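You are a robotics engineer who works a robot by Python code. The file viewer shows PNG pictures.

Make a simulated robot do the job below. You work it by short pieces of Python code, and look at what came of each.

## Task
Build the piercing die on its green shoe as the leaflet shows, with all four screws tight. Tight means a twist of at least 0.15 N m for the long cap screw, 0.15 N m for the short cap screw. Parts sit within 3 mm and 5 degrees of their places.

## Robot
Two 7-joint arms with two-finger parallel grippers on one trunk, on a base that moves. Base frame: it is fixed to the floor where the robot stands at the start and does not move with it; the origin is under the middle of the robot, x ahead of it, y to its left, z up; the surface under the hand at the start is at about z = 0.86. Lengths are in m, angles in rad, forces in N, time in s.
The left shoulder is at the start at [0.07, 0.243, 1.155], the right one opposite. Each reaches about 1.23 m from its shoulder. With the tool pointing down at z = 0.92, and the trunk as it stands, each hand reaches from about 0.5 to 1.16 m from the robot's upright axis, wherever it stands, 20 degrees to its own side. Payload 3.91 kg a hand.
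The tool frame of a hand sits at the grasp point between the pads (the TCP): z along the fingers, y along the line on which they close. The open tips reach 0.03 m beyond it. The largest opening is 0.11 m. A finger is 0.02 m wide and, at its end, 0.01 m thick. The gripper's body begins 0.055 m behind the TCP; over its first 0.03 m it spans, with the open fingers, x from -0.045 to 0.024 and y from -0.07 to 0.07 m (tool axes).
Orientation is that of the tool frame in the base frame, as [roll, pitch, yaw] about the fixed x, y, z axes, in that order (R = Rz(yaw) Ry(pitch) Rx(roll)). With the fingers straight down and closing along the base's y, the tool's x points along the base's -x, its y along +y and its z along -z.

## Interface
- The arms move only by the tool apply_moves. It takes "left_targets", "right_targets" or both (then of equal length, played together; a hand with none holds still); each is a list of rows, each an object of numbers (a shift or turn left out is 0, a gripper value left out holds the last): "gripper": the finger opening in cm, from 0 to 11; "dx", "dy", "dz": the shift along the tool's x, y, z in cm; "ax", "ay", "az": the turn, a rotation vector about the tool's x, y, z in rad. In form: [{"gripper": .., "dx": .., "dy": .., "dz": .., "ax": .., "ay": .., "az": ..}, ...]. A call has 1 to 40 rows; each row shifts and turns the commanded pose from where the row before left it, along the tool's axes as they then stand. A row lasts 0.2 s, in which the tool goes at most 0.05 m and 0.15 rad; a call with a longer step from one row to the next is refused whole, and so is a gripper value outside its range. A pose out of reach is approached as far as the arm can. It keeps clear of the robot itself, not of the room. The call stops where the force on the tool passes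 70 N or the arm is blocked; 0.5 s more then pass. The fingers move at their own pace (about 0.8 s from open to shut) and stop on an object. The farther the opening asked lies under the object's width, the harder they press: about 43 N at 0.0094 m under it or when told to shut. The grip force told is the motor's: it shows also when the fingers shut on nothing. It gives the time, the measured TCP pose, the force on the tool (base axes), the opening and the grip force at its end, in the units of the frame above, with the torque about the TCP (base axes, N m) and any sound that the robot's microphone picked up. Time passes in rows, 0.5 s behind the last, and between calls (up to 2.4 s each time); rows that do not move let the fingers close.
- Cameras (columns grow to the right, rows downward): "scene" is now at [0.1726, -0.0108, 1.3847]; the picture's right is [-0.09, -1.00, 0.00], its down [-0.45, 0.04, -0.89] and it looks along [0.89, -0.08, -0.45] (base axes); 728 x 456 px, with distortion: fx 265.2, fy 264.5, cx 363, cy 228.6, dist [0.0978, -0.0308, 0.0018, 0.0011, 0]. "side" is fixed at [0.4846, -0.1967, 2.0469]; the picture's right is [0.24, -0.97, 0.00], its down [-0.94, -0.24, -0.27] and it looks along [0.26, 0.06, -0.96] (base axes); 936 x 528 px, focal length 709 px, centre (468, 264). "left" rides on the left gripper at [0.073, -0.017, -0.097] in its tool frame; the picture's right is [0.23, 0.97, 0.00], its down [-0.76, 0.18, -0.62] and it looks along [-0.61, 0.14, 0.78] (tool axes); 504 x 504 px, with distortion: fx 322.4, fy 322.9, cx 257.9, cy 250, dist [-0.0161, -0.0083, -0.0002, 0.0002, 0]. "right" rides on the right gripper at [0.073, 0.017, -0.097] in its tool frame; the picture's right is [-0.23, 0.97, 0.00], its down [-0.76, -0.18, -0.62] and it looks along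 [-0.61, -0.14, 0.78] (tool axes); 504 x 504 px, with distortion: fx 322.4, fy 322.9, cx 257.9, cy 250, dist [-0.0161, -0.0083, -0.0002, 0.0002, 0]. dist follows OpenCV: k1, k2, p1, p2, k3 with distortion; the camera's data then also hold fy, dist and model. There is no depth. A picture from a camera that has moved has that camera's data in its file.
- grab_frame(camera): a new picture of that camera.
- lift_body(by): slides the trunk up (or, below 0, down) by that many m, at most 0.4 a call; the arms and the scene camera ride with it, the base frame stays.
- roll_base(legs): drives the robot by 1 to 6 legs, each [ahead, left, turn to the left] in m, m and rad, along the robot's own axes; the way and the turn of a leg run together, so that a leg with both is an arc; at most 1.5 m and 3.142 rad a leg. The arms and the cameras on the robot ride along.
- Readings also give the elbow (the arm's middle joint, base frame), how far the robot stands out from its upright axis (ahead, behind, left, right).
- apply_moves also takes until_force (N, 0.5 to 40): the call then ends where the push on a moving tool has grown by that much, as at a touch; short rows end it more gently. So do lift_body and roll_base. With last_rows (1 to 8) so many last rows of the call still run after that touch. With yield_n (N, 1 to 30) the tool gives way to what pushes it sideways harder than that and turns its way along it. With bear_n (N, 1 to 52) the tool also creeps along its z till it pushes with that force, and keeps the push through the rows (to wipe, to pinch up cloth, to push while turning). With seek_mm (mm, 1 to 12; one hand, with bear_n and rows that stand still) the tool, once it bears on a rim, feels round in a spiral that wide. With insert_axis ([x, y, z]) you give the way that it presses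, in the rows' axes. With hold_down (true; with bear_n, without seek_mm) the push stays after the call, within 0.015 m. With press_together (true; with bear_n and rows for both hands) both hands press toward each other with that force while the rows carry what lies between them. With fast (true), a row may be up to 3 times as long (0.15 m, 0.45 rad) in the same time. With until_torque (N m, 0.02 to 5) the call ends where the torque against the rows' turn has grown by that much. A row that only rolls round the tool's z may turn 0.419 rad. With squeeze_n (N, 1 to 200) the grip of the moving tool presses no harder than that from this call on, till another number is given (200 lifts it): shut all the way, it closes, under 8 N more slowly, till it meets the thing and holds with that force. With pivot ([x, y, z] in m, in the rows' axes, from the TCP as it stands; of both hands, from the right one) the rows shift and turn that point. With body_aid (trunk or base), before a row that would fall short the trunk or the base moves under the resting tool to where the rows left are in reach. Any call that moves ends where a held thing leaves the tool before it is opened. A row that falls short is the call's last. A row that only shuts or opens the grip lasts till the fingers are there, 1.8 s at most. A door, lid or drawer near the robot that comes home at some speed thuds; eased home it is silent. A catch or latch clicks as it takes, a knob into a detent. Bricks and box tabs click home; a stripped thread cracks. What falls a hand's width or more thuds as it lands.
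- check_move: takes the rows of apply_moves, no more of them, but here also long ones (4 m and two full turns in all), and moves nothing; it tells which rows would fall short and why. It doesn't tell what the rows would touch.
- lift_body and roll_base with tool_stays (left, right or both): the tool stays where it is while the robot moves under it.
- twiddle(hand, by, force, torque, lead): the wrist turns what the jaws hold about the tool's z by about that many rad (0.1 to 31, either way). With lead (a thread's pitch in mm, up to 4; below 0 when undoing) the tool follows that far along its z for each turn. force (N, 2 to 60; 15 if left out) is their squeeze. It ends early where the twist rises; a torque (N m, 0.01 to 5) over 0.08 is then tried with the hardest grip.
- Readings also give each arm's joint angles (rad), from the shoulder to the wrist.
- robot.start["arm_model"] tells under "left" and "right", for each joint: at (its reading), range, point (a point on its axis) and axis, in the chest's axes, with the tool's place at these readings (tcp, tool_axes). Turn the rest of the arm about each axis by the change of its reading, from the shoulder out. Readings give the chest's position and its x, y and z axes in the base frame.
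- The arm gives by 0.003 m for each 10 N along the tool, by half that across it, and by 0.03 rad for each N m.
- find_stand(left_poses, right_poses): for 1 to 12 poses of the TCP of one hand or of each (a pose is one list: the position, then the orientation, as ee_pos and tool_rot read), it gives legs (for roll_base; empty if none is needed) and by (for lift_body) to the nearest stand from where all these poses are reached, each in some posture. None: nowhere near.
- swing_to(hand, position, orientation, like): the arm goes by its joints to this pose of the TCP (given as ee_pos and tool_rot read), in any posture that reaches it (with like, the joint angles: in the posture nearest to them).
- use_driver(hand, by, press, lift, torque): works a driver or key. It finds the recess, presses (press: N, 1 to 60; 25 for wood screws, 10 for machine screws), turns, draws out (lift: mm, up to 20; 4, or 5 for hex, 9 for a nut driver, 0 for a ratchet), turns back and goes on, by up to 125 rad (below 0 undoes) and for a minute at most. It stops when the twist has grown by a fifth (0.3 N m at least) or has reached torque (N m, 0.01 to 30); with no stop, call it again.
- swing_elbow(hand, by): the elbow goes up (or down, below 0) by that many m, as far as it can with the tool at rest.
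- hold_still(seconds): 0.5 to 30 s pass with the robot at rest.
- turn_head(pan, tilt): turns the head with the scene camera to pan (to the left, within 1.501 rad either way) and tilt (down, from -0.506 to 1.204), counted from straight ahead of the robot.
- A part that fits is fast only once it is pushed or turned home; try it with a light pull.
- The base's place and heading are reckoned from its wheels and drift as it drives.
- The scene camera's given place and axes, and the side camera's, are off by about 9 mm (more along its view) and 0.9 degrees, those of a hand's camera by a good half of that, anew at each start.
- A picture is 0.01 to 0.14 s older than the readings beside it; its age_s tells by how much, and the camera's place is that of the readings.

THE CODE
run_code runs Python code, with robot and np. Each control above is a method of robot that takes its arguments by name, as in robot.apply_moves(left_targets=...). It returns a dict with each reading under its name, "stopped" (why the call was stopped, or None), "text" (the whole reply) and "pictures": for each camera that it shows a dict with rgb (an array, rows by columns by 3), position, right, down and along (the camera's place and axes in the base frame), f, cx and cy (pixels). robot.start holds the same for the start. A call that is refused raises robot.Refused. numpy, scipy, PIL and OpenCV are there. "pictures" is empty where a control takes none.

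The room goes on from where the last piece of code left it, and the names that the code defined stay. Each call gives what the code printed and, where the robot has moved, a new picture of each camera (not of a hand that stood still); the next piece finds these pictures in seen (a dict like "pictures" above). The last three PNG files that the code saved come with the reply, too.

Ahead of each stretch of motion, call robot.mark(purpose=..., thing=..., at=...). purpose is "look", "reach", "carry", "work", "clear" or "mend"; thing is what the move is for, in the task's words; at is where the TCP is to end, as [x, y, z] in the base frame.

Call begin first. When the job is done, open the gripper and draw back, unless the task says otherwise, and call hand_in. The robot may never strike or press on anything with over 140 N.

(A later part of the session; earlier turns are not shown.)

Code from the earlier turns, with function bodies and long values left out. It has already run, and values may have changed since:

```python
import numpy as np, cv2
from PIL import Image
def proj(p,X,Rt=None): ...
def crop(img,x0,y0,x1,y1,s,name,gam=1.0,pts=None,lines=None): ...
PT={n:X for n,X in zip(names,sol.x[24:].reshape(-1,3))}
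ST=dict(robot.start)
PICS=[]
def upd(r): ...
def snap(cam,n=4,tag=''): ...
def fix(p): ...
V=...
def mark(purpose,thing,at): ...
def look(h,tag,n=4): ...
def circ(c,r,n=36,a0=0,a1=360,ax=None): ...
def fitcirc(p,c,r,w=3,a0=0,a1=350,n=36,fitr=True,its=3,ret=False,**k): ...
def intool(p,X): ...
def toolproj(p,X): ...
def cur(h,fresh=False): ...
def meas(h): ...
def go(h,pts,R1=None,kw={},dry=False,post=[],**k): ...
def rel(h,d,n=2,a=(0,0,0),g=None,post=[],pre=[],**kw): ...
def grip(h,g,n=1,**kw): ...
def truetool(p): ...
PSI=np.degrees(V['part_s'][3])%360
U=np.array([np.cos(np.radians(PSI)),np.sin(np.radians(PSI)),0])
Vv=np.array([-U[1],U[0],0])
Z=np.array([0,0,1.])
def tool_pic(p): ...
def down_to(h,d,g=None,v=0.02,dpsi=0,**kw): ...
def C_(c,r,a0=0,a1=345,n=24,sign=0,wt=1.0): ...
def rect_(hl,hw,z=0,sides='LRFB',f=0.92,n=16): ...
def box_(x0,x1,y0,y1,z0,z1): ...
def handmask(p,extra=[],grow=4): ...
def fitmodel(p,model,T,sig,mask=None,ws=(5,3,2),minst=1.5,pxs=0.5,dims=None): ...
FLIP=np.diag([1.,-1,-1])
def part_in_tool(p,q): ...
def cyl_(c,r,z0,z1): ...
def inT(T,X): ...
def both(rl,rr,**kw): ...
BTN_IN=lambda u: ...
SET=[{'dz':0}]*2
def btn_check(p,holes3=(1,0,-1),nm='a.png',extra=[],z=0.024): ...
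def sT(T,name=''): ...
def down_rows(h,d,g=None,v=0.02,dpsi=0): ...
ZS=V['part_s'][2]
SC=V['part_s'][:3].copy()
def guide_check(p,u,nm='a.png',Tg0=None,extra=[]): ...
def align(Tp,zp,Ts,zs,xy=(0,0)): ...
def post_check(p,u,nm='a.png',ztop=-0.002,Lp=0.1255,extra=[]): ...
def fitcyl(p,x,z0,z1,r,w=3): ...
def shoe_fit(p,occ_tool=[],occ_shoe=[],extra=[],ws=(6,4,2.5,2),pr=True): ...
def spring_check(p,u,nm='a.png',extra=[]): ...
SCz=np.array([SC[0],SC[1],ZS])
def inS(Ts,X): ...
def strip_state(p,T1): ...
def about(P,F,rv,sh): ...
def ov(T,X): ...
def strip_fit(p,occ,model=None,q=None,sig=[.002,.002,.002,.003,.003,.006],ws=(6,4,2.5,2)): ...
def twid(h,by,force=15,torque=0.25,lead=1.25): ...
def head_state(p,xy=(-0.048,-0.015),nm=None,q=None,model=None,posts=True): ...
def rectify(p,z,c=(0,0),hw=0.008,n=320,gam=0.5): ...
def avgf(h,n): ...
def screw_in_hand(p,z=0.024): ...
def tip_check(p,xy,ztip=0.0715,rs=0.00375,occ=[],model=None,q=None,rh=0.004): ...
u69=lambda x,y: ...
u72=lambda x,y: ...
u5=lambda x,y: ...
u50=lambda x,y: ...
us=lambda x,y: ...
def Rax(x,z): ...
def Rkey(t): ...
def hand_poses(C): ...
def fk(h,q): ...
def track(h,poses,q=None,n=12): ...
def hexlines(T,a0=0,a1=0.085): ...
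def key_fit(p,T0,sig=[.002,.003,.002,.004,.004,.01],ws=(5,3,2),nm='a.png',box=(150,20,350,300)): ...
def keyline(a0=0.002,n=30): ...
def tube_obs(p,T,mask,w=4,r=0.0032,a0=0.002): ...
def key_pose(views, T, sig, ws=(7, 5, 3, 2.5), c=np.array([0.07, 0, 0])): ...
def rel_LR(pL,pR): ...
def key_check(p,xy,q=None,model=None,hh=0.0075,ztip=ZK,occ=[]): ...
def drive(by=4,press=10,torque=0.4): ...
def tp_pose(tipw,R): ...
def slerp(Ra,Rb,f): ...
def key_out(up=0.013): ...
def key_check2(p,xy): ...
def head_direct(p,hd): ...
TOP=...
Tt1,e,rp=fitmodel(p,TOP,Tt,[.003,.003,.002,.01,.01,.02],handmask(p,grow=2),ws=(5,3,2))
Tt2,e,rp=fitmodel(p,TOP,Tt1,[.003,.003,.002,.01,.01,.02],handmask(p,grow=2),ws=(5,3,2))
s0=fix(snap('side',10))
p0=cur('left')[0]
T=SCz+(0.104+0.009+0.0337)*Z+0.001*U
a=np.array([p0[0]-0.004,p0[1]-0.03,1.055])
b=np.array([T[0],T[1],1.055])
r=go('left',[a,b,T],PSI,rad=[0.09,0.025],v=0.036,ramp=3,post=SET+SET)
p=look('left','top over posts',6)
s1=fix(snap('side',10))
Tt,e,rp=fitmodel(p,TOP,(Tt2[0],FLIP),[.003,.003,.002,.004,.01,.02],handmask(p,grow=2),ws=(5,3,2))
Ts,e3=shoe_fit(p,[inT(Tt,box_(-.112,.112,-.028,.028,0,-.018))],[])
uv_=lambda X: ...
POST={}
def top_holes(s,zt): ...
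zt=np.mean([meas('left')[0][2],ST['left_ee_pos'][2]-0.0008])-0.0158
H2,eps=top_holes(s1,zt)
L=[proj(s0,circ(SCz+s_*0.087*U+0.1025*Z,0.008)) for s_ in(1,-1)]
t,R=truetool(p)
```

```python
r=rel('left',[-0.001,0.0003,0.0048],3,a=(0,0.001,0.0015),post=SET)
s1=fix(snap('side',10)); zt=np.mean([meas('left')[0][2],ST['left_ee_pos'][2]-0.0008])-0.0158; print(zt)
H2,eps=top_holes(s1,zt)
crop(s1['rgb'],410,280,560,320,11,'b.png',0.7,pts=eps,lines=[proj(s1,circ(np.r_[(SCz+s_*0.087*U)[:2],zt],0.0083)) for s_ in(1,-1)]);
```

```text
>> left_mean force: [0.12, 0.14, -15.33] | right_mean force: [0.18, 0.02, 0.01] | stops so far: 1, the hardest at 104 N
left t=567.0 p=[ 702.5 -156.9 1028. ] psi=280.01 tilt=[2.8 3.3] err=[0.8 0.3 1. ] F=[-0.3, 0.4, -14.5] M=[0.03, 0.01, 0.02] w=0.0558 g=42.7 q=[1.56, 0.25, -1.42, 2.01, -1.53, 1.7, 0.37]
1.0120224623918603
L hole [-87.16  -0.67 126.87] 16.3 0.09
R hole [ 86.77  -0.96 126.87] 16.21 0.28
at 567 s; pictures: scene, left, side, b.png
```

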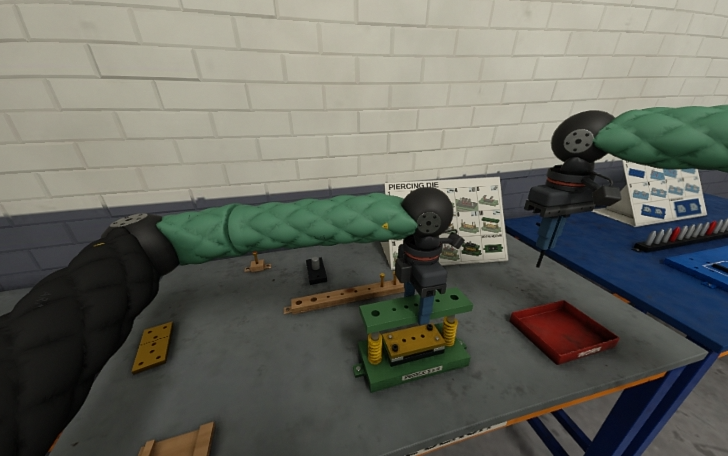

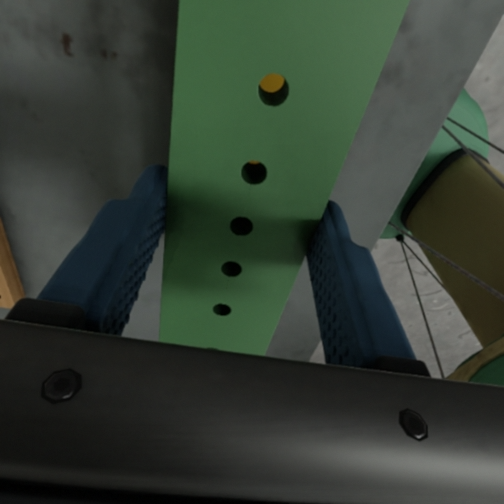

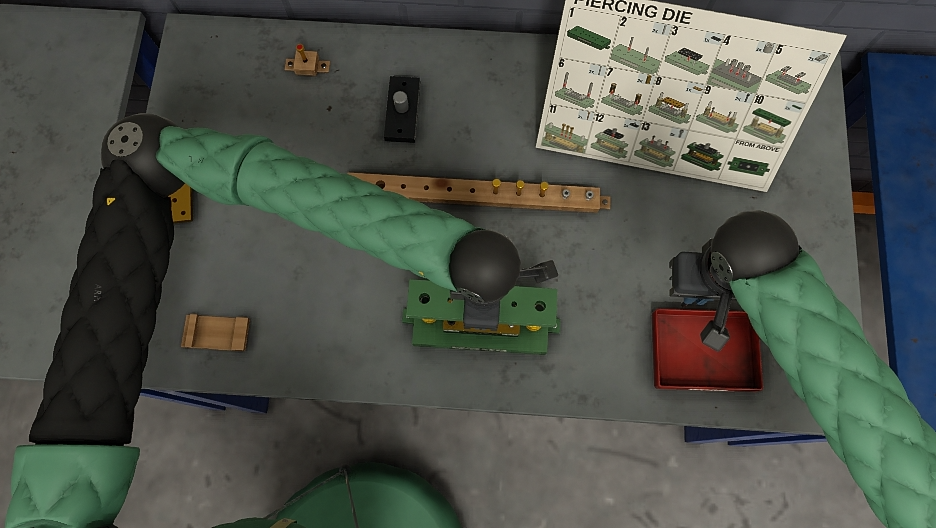

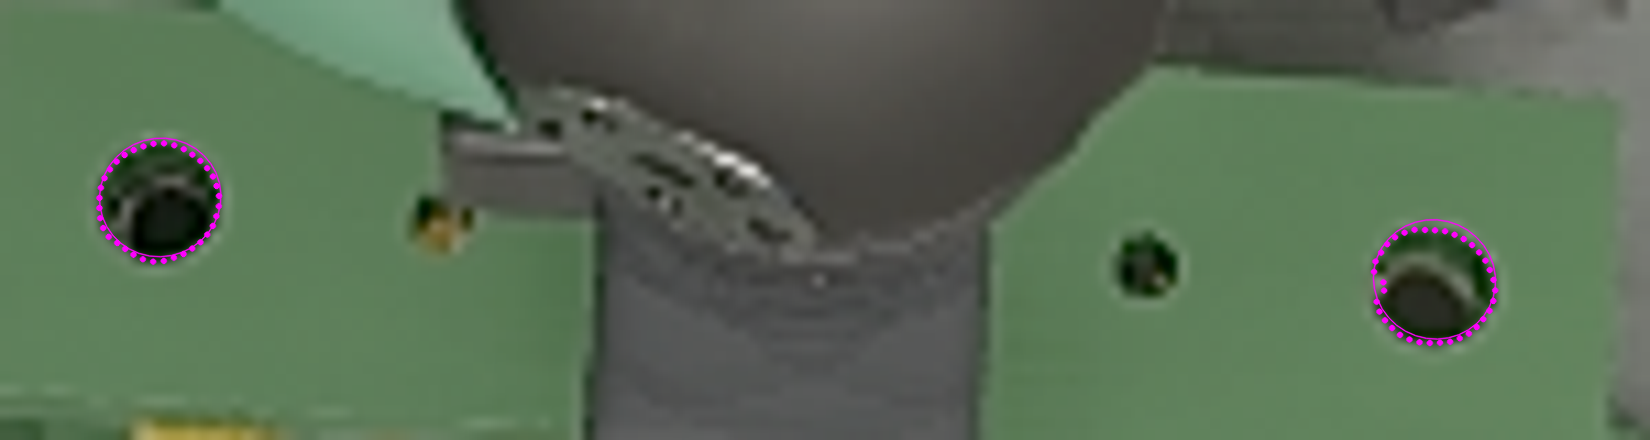

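```python
r=rel('left',[0,0,0.0505],20,pre=[dict(dx=0.01,dy=-0.04,dz=0.03),dict(dy=-0.02,dz=0.07)],until_force=6)
print(r['stopped'],(meas('left')[0][2]-ZS-0.0158)*1000)
p=look('left','top down',6)
Tt3,e,rp=fitmodel(p,TOP,Tt,[.003,.003,.002,.004,.03,.02],handmask(p,grow=2),ws=(7,5,3,2)); sT(Tt3,'top')
```

```text
>> stops so far: 1, the hardest at 104 N | stopped in row 22 (left hand): the force on the tool changed by as much as was asked; the commanded pose now lies on the row's line, as far along as the tool got
left t=572.3 p=[ 703.  -157.2  978.6] psi=280.10 tilt=[0.4 1. ] err=[ 0.7 -0.   3. ] F=[0.6, -0.3, -14.6] M=[0.0, 0.0, -0.03] w=0.0558 g=43.0 q=[1.51, 0.26, -1.47, 2.01, -1.6, 1.67, 0.36]
stopped in row 22 (left hand): the force on the tool changed by as much as was asked; the commanded pose now lies on the row's line, as far along as the tool got 77.60914697947321
top t [-1.04  0.17 15.88] rot(mrad) [ 5.9  1.2 -0.1]
at 572 s; pictures: scene, left, side
```

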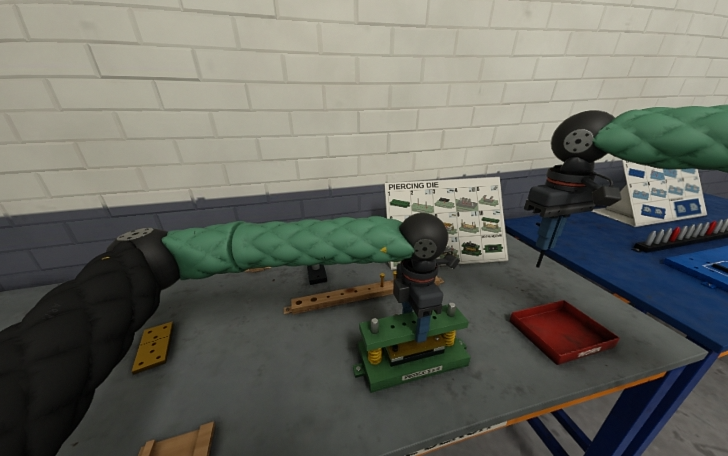

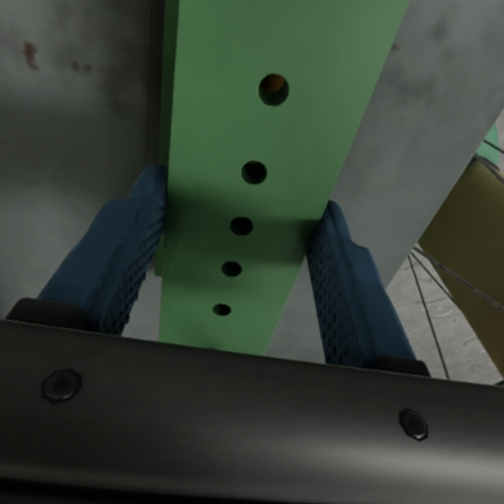

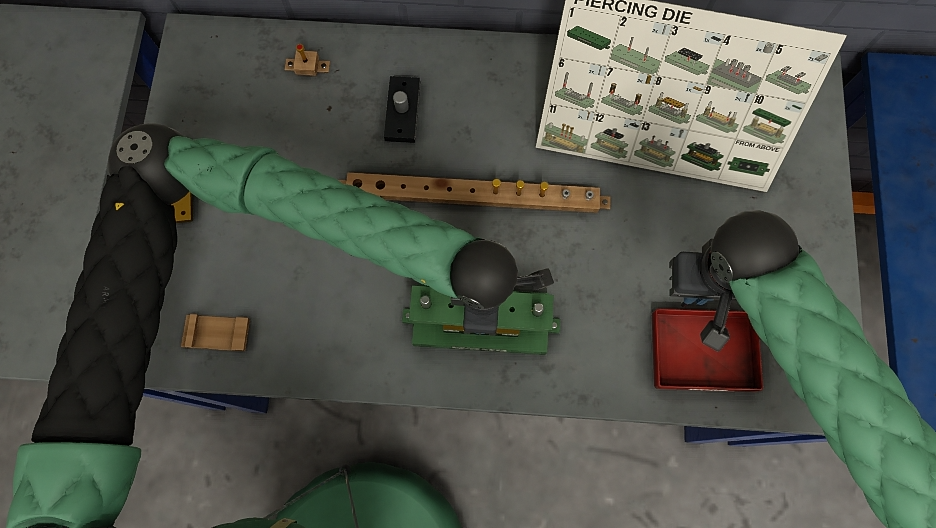

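```python
r=rel('left',[0,0,0.004],3,post=SET)
print((meas('left')[0][2]-ZS-0.0158)*1000)
mark('clear','top plate',cur('left')[0]+0.04*Z)
r=grip('left',7.0)
p=look('left','top released')
p0,R0=cur('left'); T=PT['pu1']+(0.026+0.018)*Z
mark('reach','first punch',PT['pu1']+0.026*Z)
a=np.array([p0[0],p0[1],1.03]); b=np.array([T[0],T[1],1.01])
r=go('left',[a,b,T],PSI,rad=[0.03,0.04],g=2.8,gs=0.4,post=SET)
p=look('left','over pu1')
def punch_fit(p,X):
    pg=dict(p,rgb=255*(p['rgb']/255.)**0.7)
    c,r_,e,ep=fitcirc(pg,X,0.007,w=4,ret=True,a0=PSI+80,a1=PSI+280,n=24); print(np.round(c*1000,2),'dia',round(r_*2000,2),round(e,2),'tool',np.round(intool(p,c)*1000,2))
    c3,r3,e,ep3=fitcirc(pg,np.array([c[0],c[1],0.881]),0.0045,w=3,ret=True,a0=PSI-80,a1=PSI+80,n=14); print(' rack hole',np.round(c3*1000,2),round(r3*2000,2),round(e,2),np.round(intool(p,c3)*1000,2))
    crop(p['rgb'],180,60,320,240,6,'a.png',0.65,pts=np.vstack([ep,ep3])); return intool(p,c),intool(p,c3)
c,c3=punch_fit(p,PT['pu1'])
q=[q for q in PICS if q.get('tag')=='key over BR 2'][0]; q2=PICS[77]
Image.fromarray(crop(q['rgb'],0,220,100,320,9,None,0.8,lines=[proj(q,circ(PT[n]-dz*Z,0.007)) for n in('pu1','pu2') for dz in(0,0.005)])).save('b.png')
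```

```text
>> left_mean force: [-0.88, 3.06, -5.75] | right_mean force: [-0.44, 0.15, 0.14] | stops so far: 1, the hardest at 104 N
left t=573.4 p=[ 702.4 -157.4  979. ] psi=280.15 tilt=[0.3 1.3] err=[ 0.1 -0.3  4.4] F=[-1.4, 3.5, -5.8] M=[0.07, 0.03, 0.01] w=0.0558 g=43.0 q=[1.51, 0.25, -1.47, 2.01, -1.6, 1.67, 0.36]
78.02947741253
  !! off by [ 0.4 -0.3  4.3]
  >> left_mean force: [0.26, 0.15, -3.23] | right_mean force: [0.09, -0.06, -0.08] | stops so far: 1, the hardest at 104 N
left t=574.6 p=[ 702.7 -157.4  978.9] psi=280.12 tilt=[-1.4  2.1] err=[ 0.4 -0.3  4.3] F=[0.0, -0.3, 0.1] M=[0.02, 0.02, 0.01] w=0.0698 g=0.2 q=[1.51, 0.25, -1.47, 2.01, -1.6, 1.67, 0.36]
  !! off by [ 0.4  0.6 -4. ]
  >> left_mean force: [0.37, -0.02, 0.11] | right_mean force: [-0.26, -0.23, 0.01] | stops so far: 1, the hardest at 104 N
left t=577.1 p=[ 929.8 -126.2  961. ] psi=280.21 tilt=[ 4.3 -4.8] err=[ 0.4  0.6 -4. ] F=[0.2, 0.5, 0.0] M=[-0.01, -0.03, 0.0] w=0.0285 g=0.0 q=[1.51, 0.26, -1.48, 1.56, -1.64, 1.63, -0.1]
[ 930.52 -127.47  921.09] dia 13.88 0.36 tool [ 1.12 -0.32 39.96]
 rack hole [ 930.73 -127.83  881.  ] 9.76 0.03 [ 1.29 -0.32 80.06]
at 577 s; pictures: scene, left, side, a.png, b.png
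```

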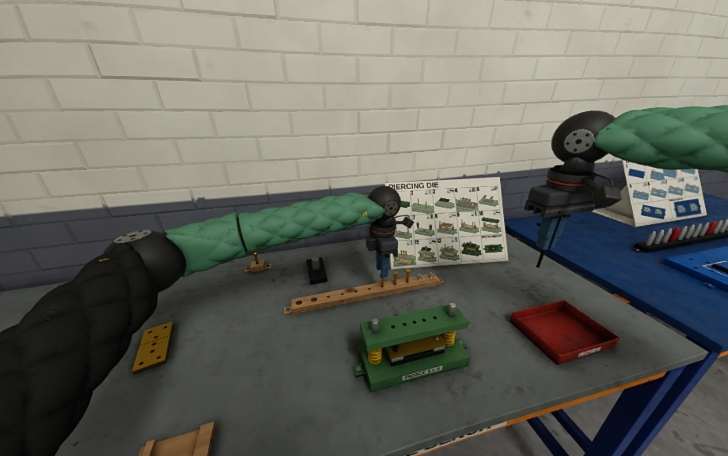

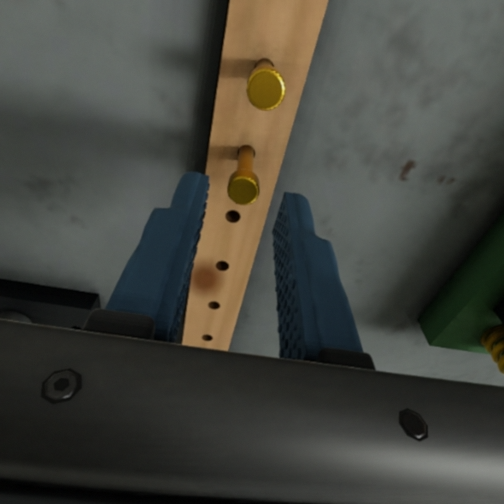

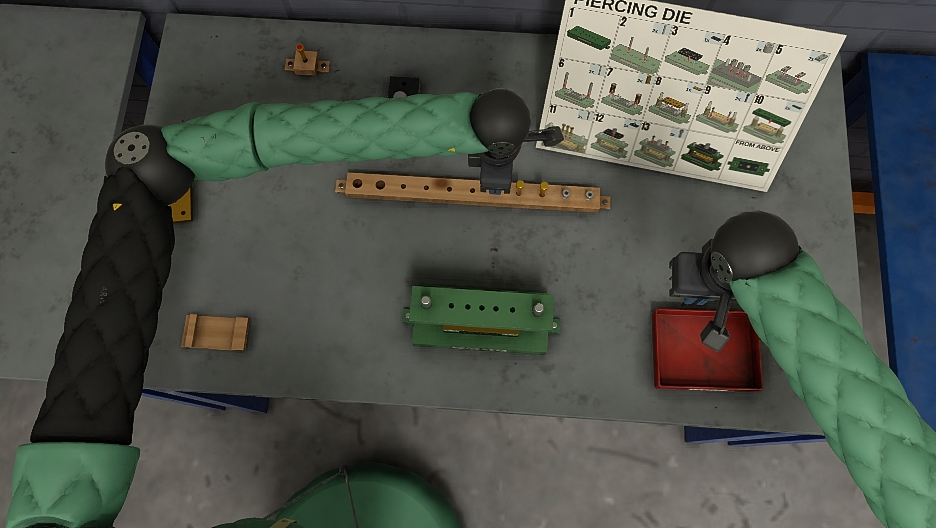

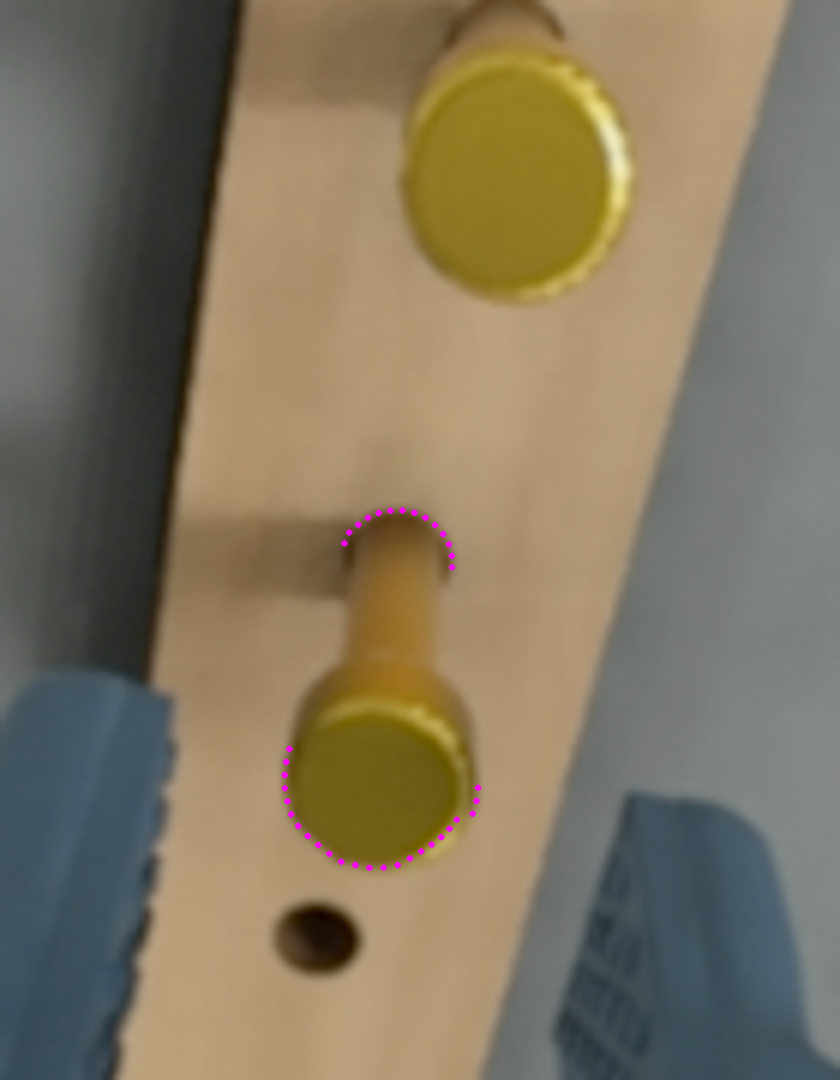

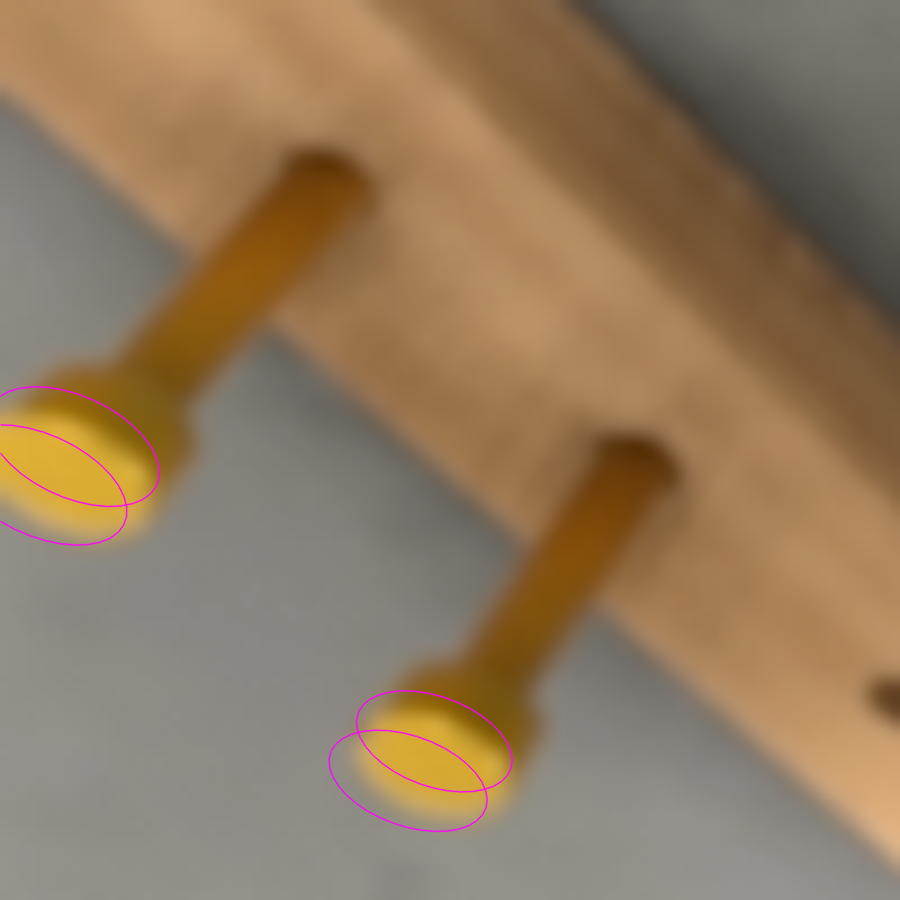

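```python
r=down_to('left',[0.0008,-0.0003,0.0143],g=0)
p=look('left','pu1 gripped')
def punch_in_hand(p,z=0.026):
    tp=tool_pic(dict(p,rgb=255*(p['rgb']/255.)**0.6))
    c1,r_,er,e5=fitcirc(tp,np.array([0,0,z]),0.0069,w=3,a0=130,a1=230,n=10,fitr=False,ret=True); print('head top',np.round(c1*1000,2),round(er,2))
    c3,r3,er,e6=fitcirc(tp,np.array([0,0,z+0.040]),0.0048,w=3,a0=-80,a1=80,n=14,ret=True); print('rack hole',np.round(c3*1000,2),round(r3*2000,2),round(er,2))
    crop(p['rgb'],190,120,300,250,7,'a.png',0.6,pts=np.vstack([e5,e6])); return c1,c3
c1,c3=punch_in_hand(p)
```

```text
>> left_mean force: [0.0, 0.09, -0.09] | right_mean force: [-0.25, -0.08, -0.26] | stops so far: 1, the hardest at 104 N
left t=578.4 p=[ 930.2 -127.6  946.7] psi=280.32 tilt=[ 3.9 -5.6] err=[-0.1 -0.6 -0. ] F=[0.9, 0.1, 0.7] M=[0.03, 0.01, 0.0] w=0.0124 g=42.4 q=[1.5, 0.26, -1.49, 1.56, -1.66, 1.62, -0.1]
head top [-0.08  0.04 26.  ] 0.1
rack hole [ 0.33  0.16 66.  ] 9.69 0.05
at 578 s; pictures: scene, left, side, a.png
```

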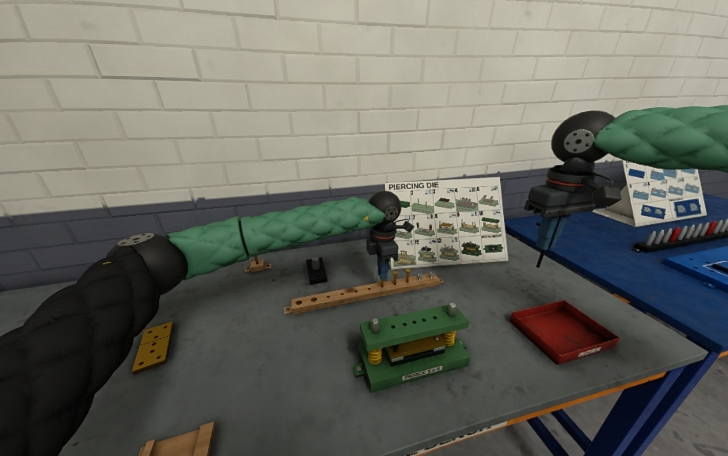

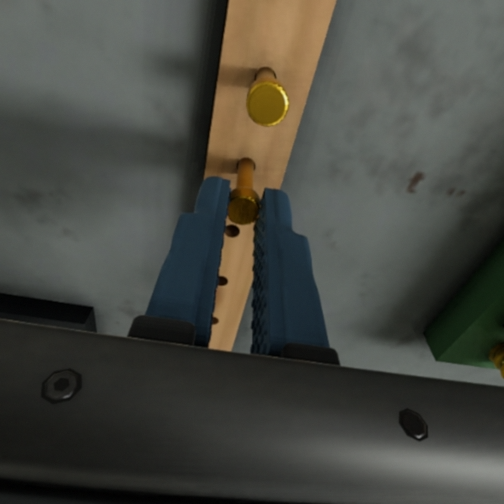

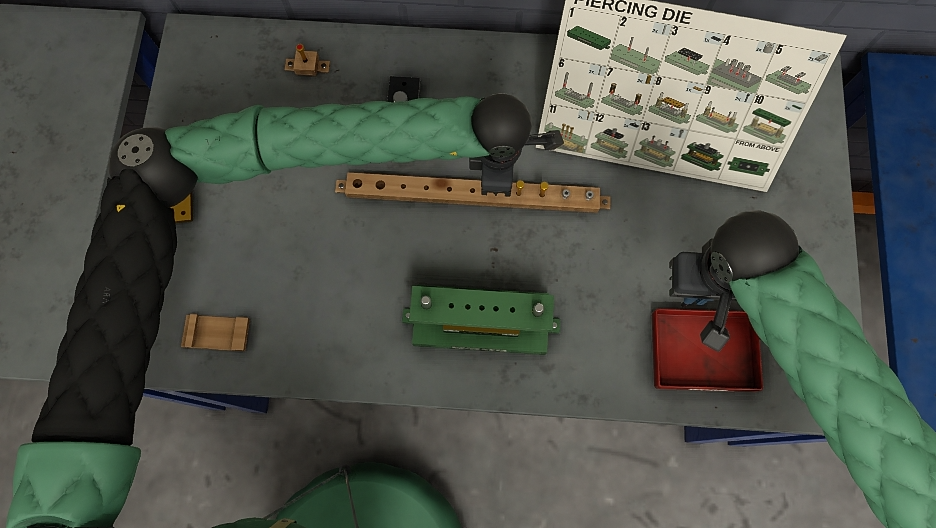

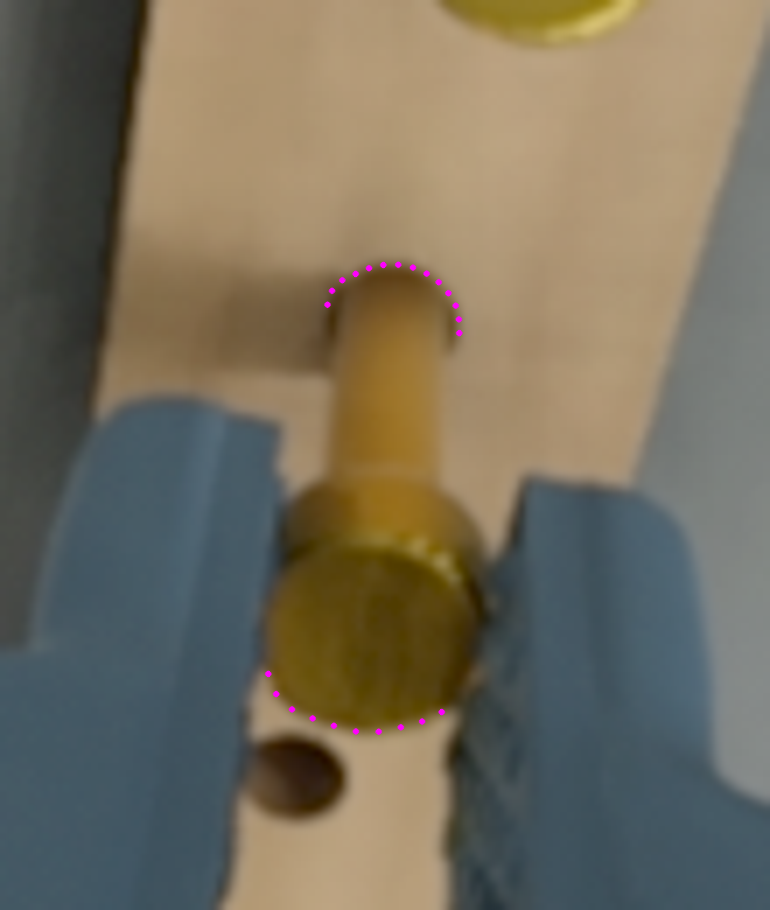

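```python
qT=np.array([SC[0],SC[1],ZS+0.078,V['part_s'][3]]); ZP=0.0865
TOP2=rect_(0.112,0.028)+[C_((a*.048,0,0),0.0042,wt=0.7) for a in(1,-1)]+[C_((a*.022,0,0),0.0042,wt=0.7) for a in(1,0,-1)]
def punch_check(p,u,done=[],x0=0.0):
    T0=part_in_tool(p,qT)
    occ=[cyl_((0,0),0.005,0.03,ZP+0.001),cyl_((0,0),0.008,0.025,0.033)]+[inT(T0,cyl_((s*0.087,0),0.0095,0,0.027)) for s in(1,-1)]+[inT(T0,cyl_((d,0),0.0085,0,0.007)) for d in done]
    T,e=strip_fit(p,occ,model=TOP2,q=qT,ws=(6,4,2.5,2)); hole=inT(T,np.array([u,0,0])); print('hole',np.round(hole*1000,2))
    tp=tool_pic(dict(p,rgb=255*(p['rgb']/255.)**0.6))
    y,e2=fitcyl(p,x0,0.05,ZP-0.012,0.0039,w=3)
    c2,r_,er,e6=fitcirc(tp,np.array([x0,y[1],ZP-0.001]),0.0037,w=2.5,a0=-60,a1=60,n=10,fitr=False,ret=True,chan=(1,0,-1),sign=-1); print('tip',np.round(c2*1000,2),round(er,2))
    a=crop(p['rgb'],120,20,420,280,3.5,None,0.7,pts=e); b=crop(p['rgb'],215,130,280,221,10,None,0.55,pts=np.vstack([e2,e6]),lines=[toolproj(p,circ(hole,0.0042))])
    Image.fromarray(np.hstack([a,b])).save('a.png'); return T,hole,c2
def carry_punch(u,name,off=(0,0)):
    p0=cur('left')[0]; H=SCz+u*U; T=H+(0.078+0.008+ZP)*Z-off[0]*U+off[1]*Vv
    mark('carry',name,H+0.110*Z)
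    a=np.array([p0[0],p0[1],1.085]); b=np.array([T[0],T[1],1.085])
    return go('left',[a,b,T],PSI,rad=[0.07,0.025],post=SET)
r=carry_punch(-0.022,'first punch')
p=look('left','pu1 over')
Tst,hole,tip=punch_check(p,-0.022)
```

```text
>> left_mean force: [0.29, 0.32, -0.6] | right_mean force: [0.19, -0.07, -0.05] | stops so far: 1, the hardest at 104 N
left t=581.4 p=[ 696.9 -137.1 1057.5] psi=280.30 tilt=[-1.5 -2.4] err=[-1.2 -1.6 -0.2] F=[0.2, 0.2, -0.2] M=[0.02, 0.0, 0.01] w=0.0125 g=43.2 q=[1.64, 0.29, -1.45, 2.04, -1.46, 1.66, 0.36]
prior t [20.4  -1.63 94.37] rot(mrad) [ 1.9 -2.1  0.6]
fit t [20.58 -2.33 93.52] rot(mrad) [ 2.6 -1.3  2.6]
[(0, 2, 0.18), (2, 22, 0.02), (3, 25, -0.06), (4, 7, 0.21), (6, 24, 0.13), (7, 24, 0.35), (8, 4, 0.45)]
hole [-1.42 -2.39 93.49]
cyl y0,y1,dia [ 0.   -0.35  7.01] med 0.05
tip [-1.48  0.58 85.5 ] 0.09
at 581 s; pictures: scene, left, side, a.png
```

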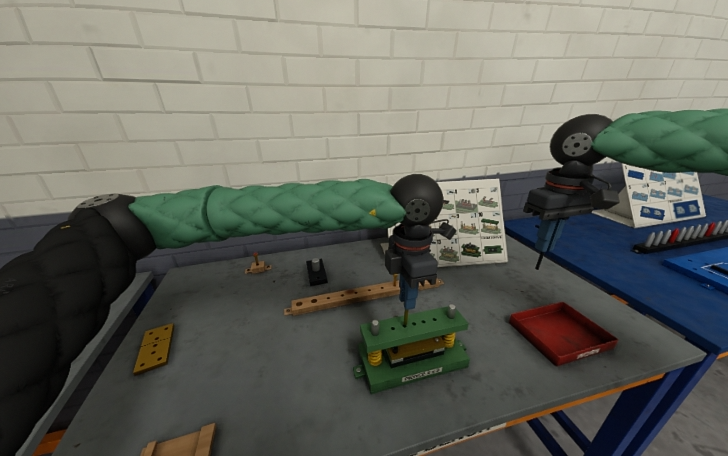

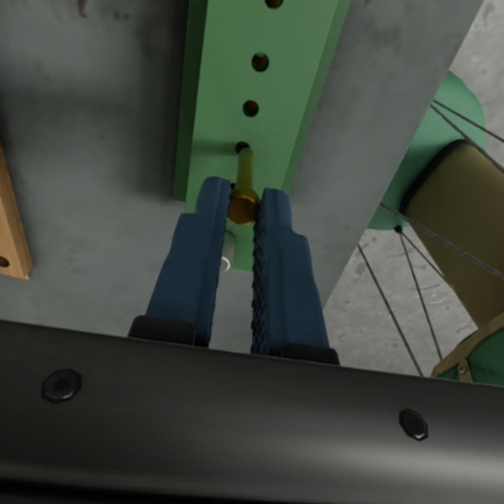

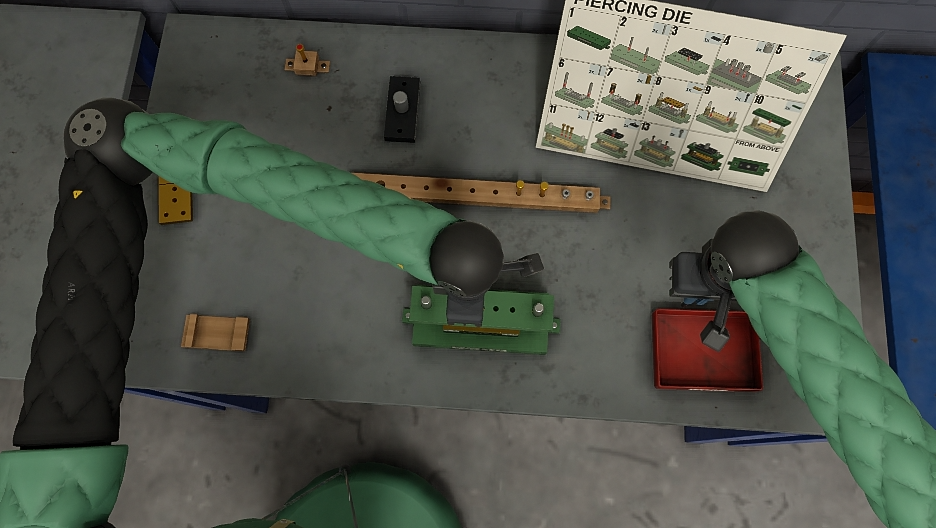

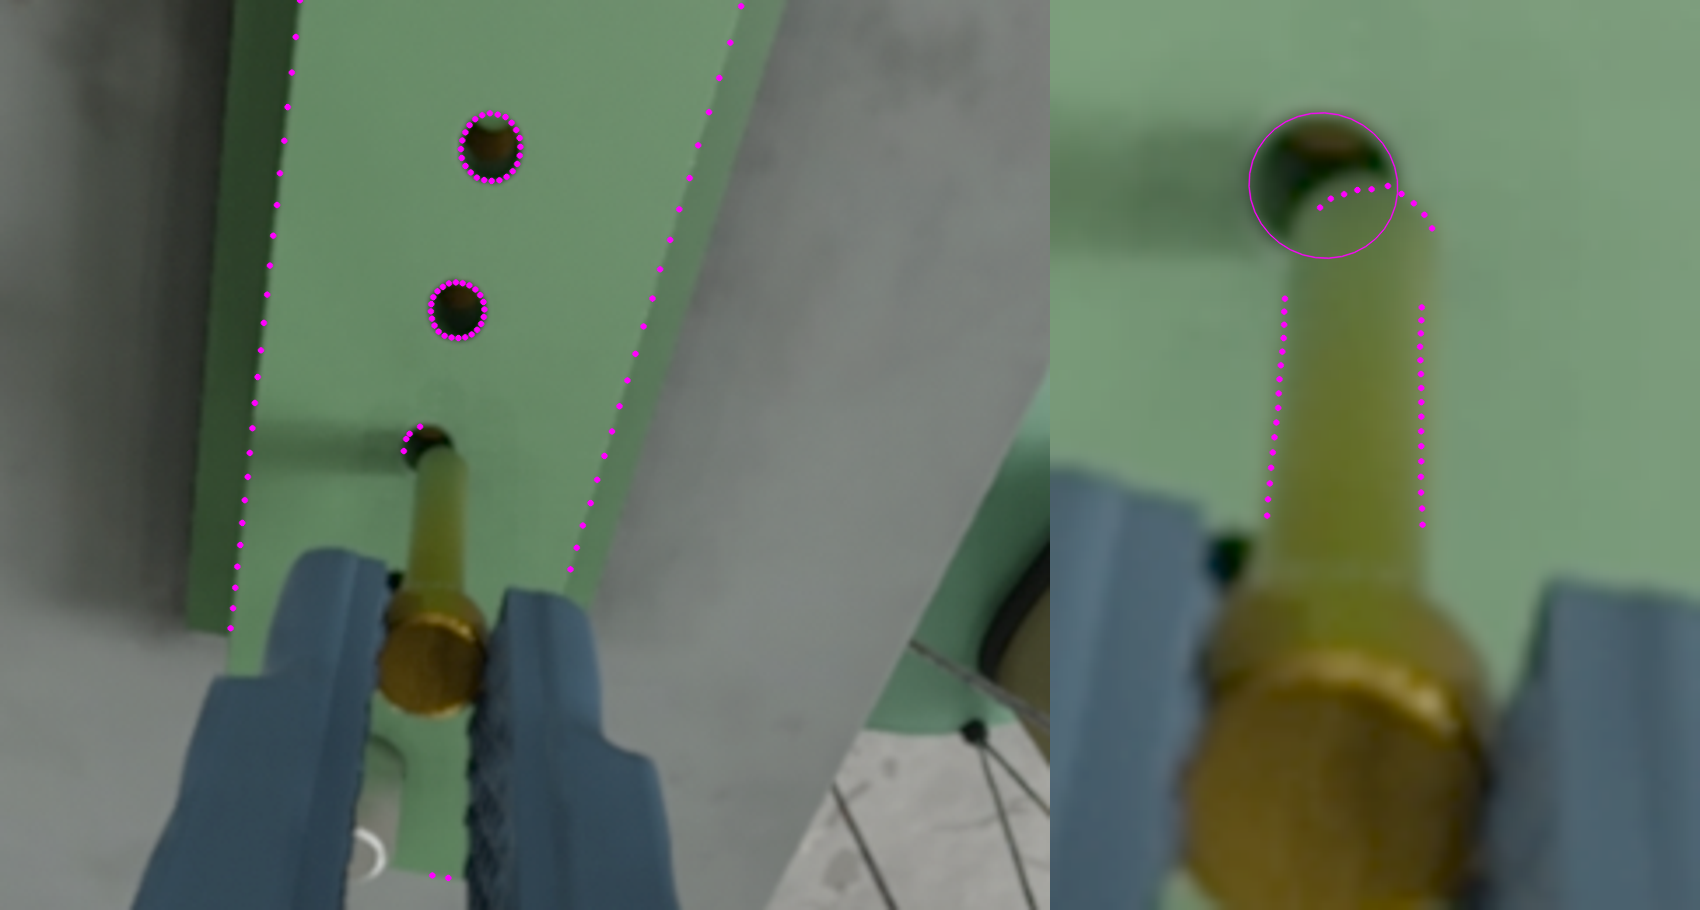

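```python
r=rel('left',[-0.0005,-0.0014,0.004],3,post=SET)
p=look('left','pu1 over 2')
Tst,hole,tip=punch_check(p,-0.022)
```

```text
>> left_mean force: [0.1, 0.01, -0.25] | right_mean force: [-0.11, 0.22, -0.25] | stops so far: 1, the hardest at 104 N
left t=582.5 p=[ 698.6 -135.4 1052.2] psi=280.27 tilt=[ 0.2 -2.3] err=[-0.3 -0.1 -1.3] F=[0.3, -0.5, -1.1] M=[-0.01, -0.01, 0.0] w=0.0125 g=43.3 q=[1.64, 0.3, -1.45, 2.04, -1.46, 1.66, 0.36]
prior t [21.7   0.48 89.14] rot(mrad) [ 0.2 -2.3 -0. ]
fit t [21.37  0.31 89.73] rot(mrad) [ 0.8 -1.2  3.1]
[(0, 2, 0.24), (2, 22, 0.02), (3, 24, -0.05), (4, 7, 0.12), (6, 24, 0.11), (7, 24, 0.34)]
hole [-0.63  0.24 89.7 ]
cyl y0,y1,dia [ 0.   -0.4   7.02] med 0.06
tip [ 0.82  0.04 85.5 ] 0.2
at 583 s; pictures: scene, left, side, a.png
```

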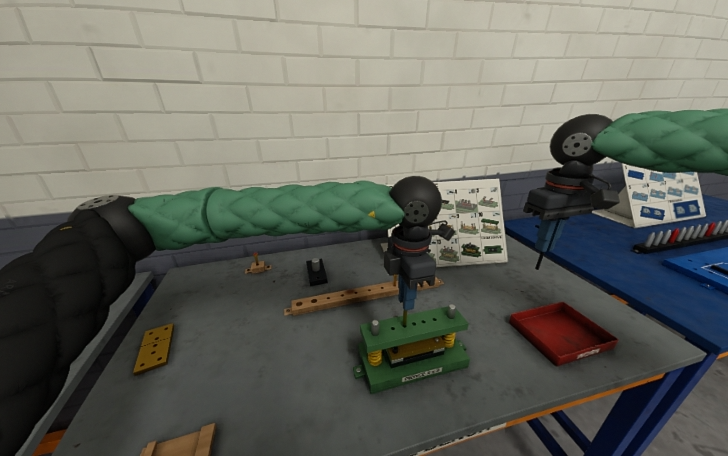

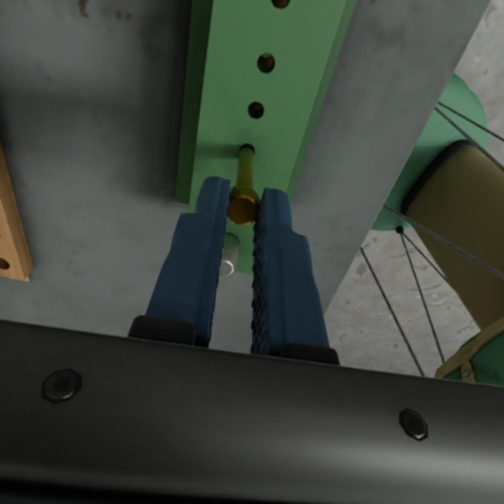

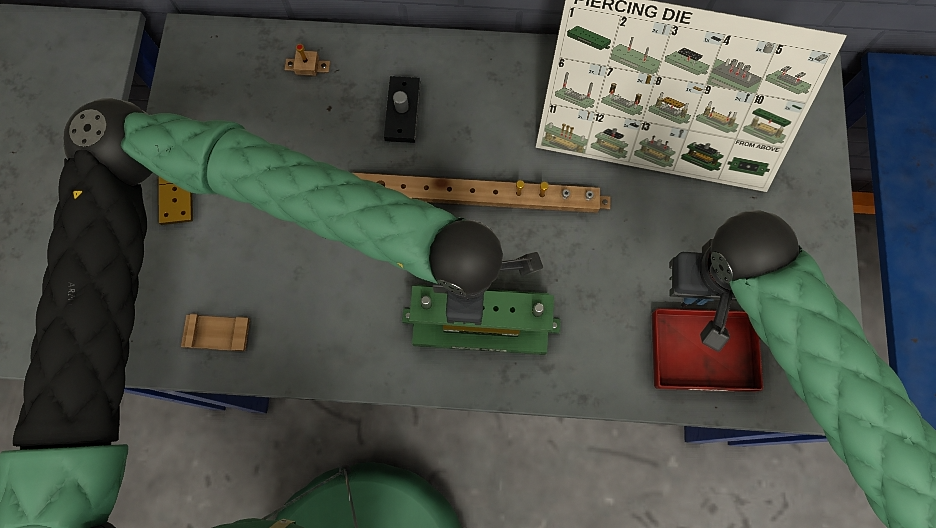

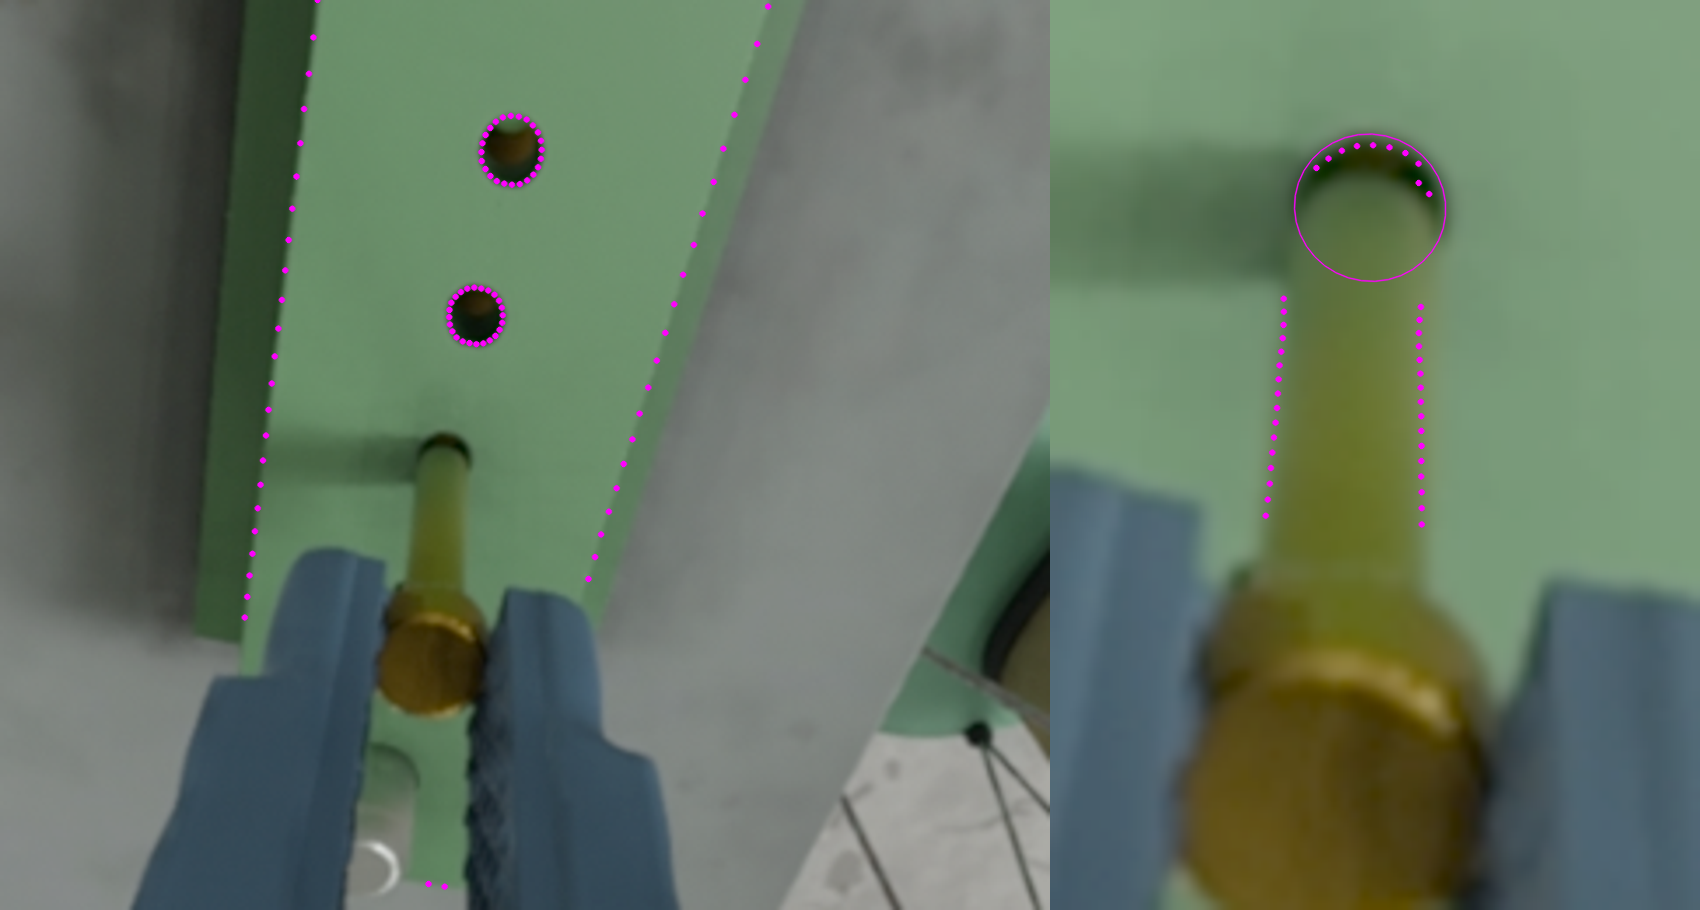

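```python
import inspect
mark('carry','first brass punch',SCz-0.022*U+0.110*Z)
r=rel('left',[-0.0002,0.0001,0.058],20,until_force=4)
print((np.array(meas('left')[0])-SCz)@Z if callable(meas) else meas)
p=look('left','pu1_in'); crop(p['rgb'],120,20,420,280,3.5,'a.png',0.7)
```

```text
>> stops so far: 1, the hardest at 104 N
left t=587.0 p=[ 699.  -136.4  997.5] psi=280.35 tilt=[-1.1 -4.8] err=[ 0.3 -1.2  2.1] F=[-0.3, -1.6, 0.8] M=[-0.04, 0.02, 0.03] w=0.0123 g=42.9 q=[1.58, 0.3, -1.51, 2.05, -1.54, 1.62, 0.36]
0.11235154319775853
at 587 s; pictures: scene, left, side, a.png
```

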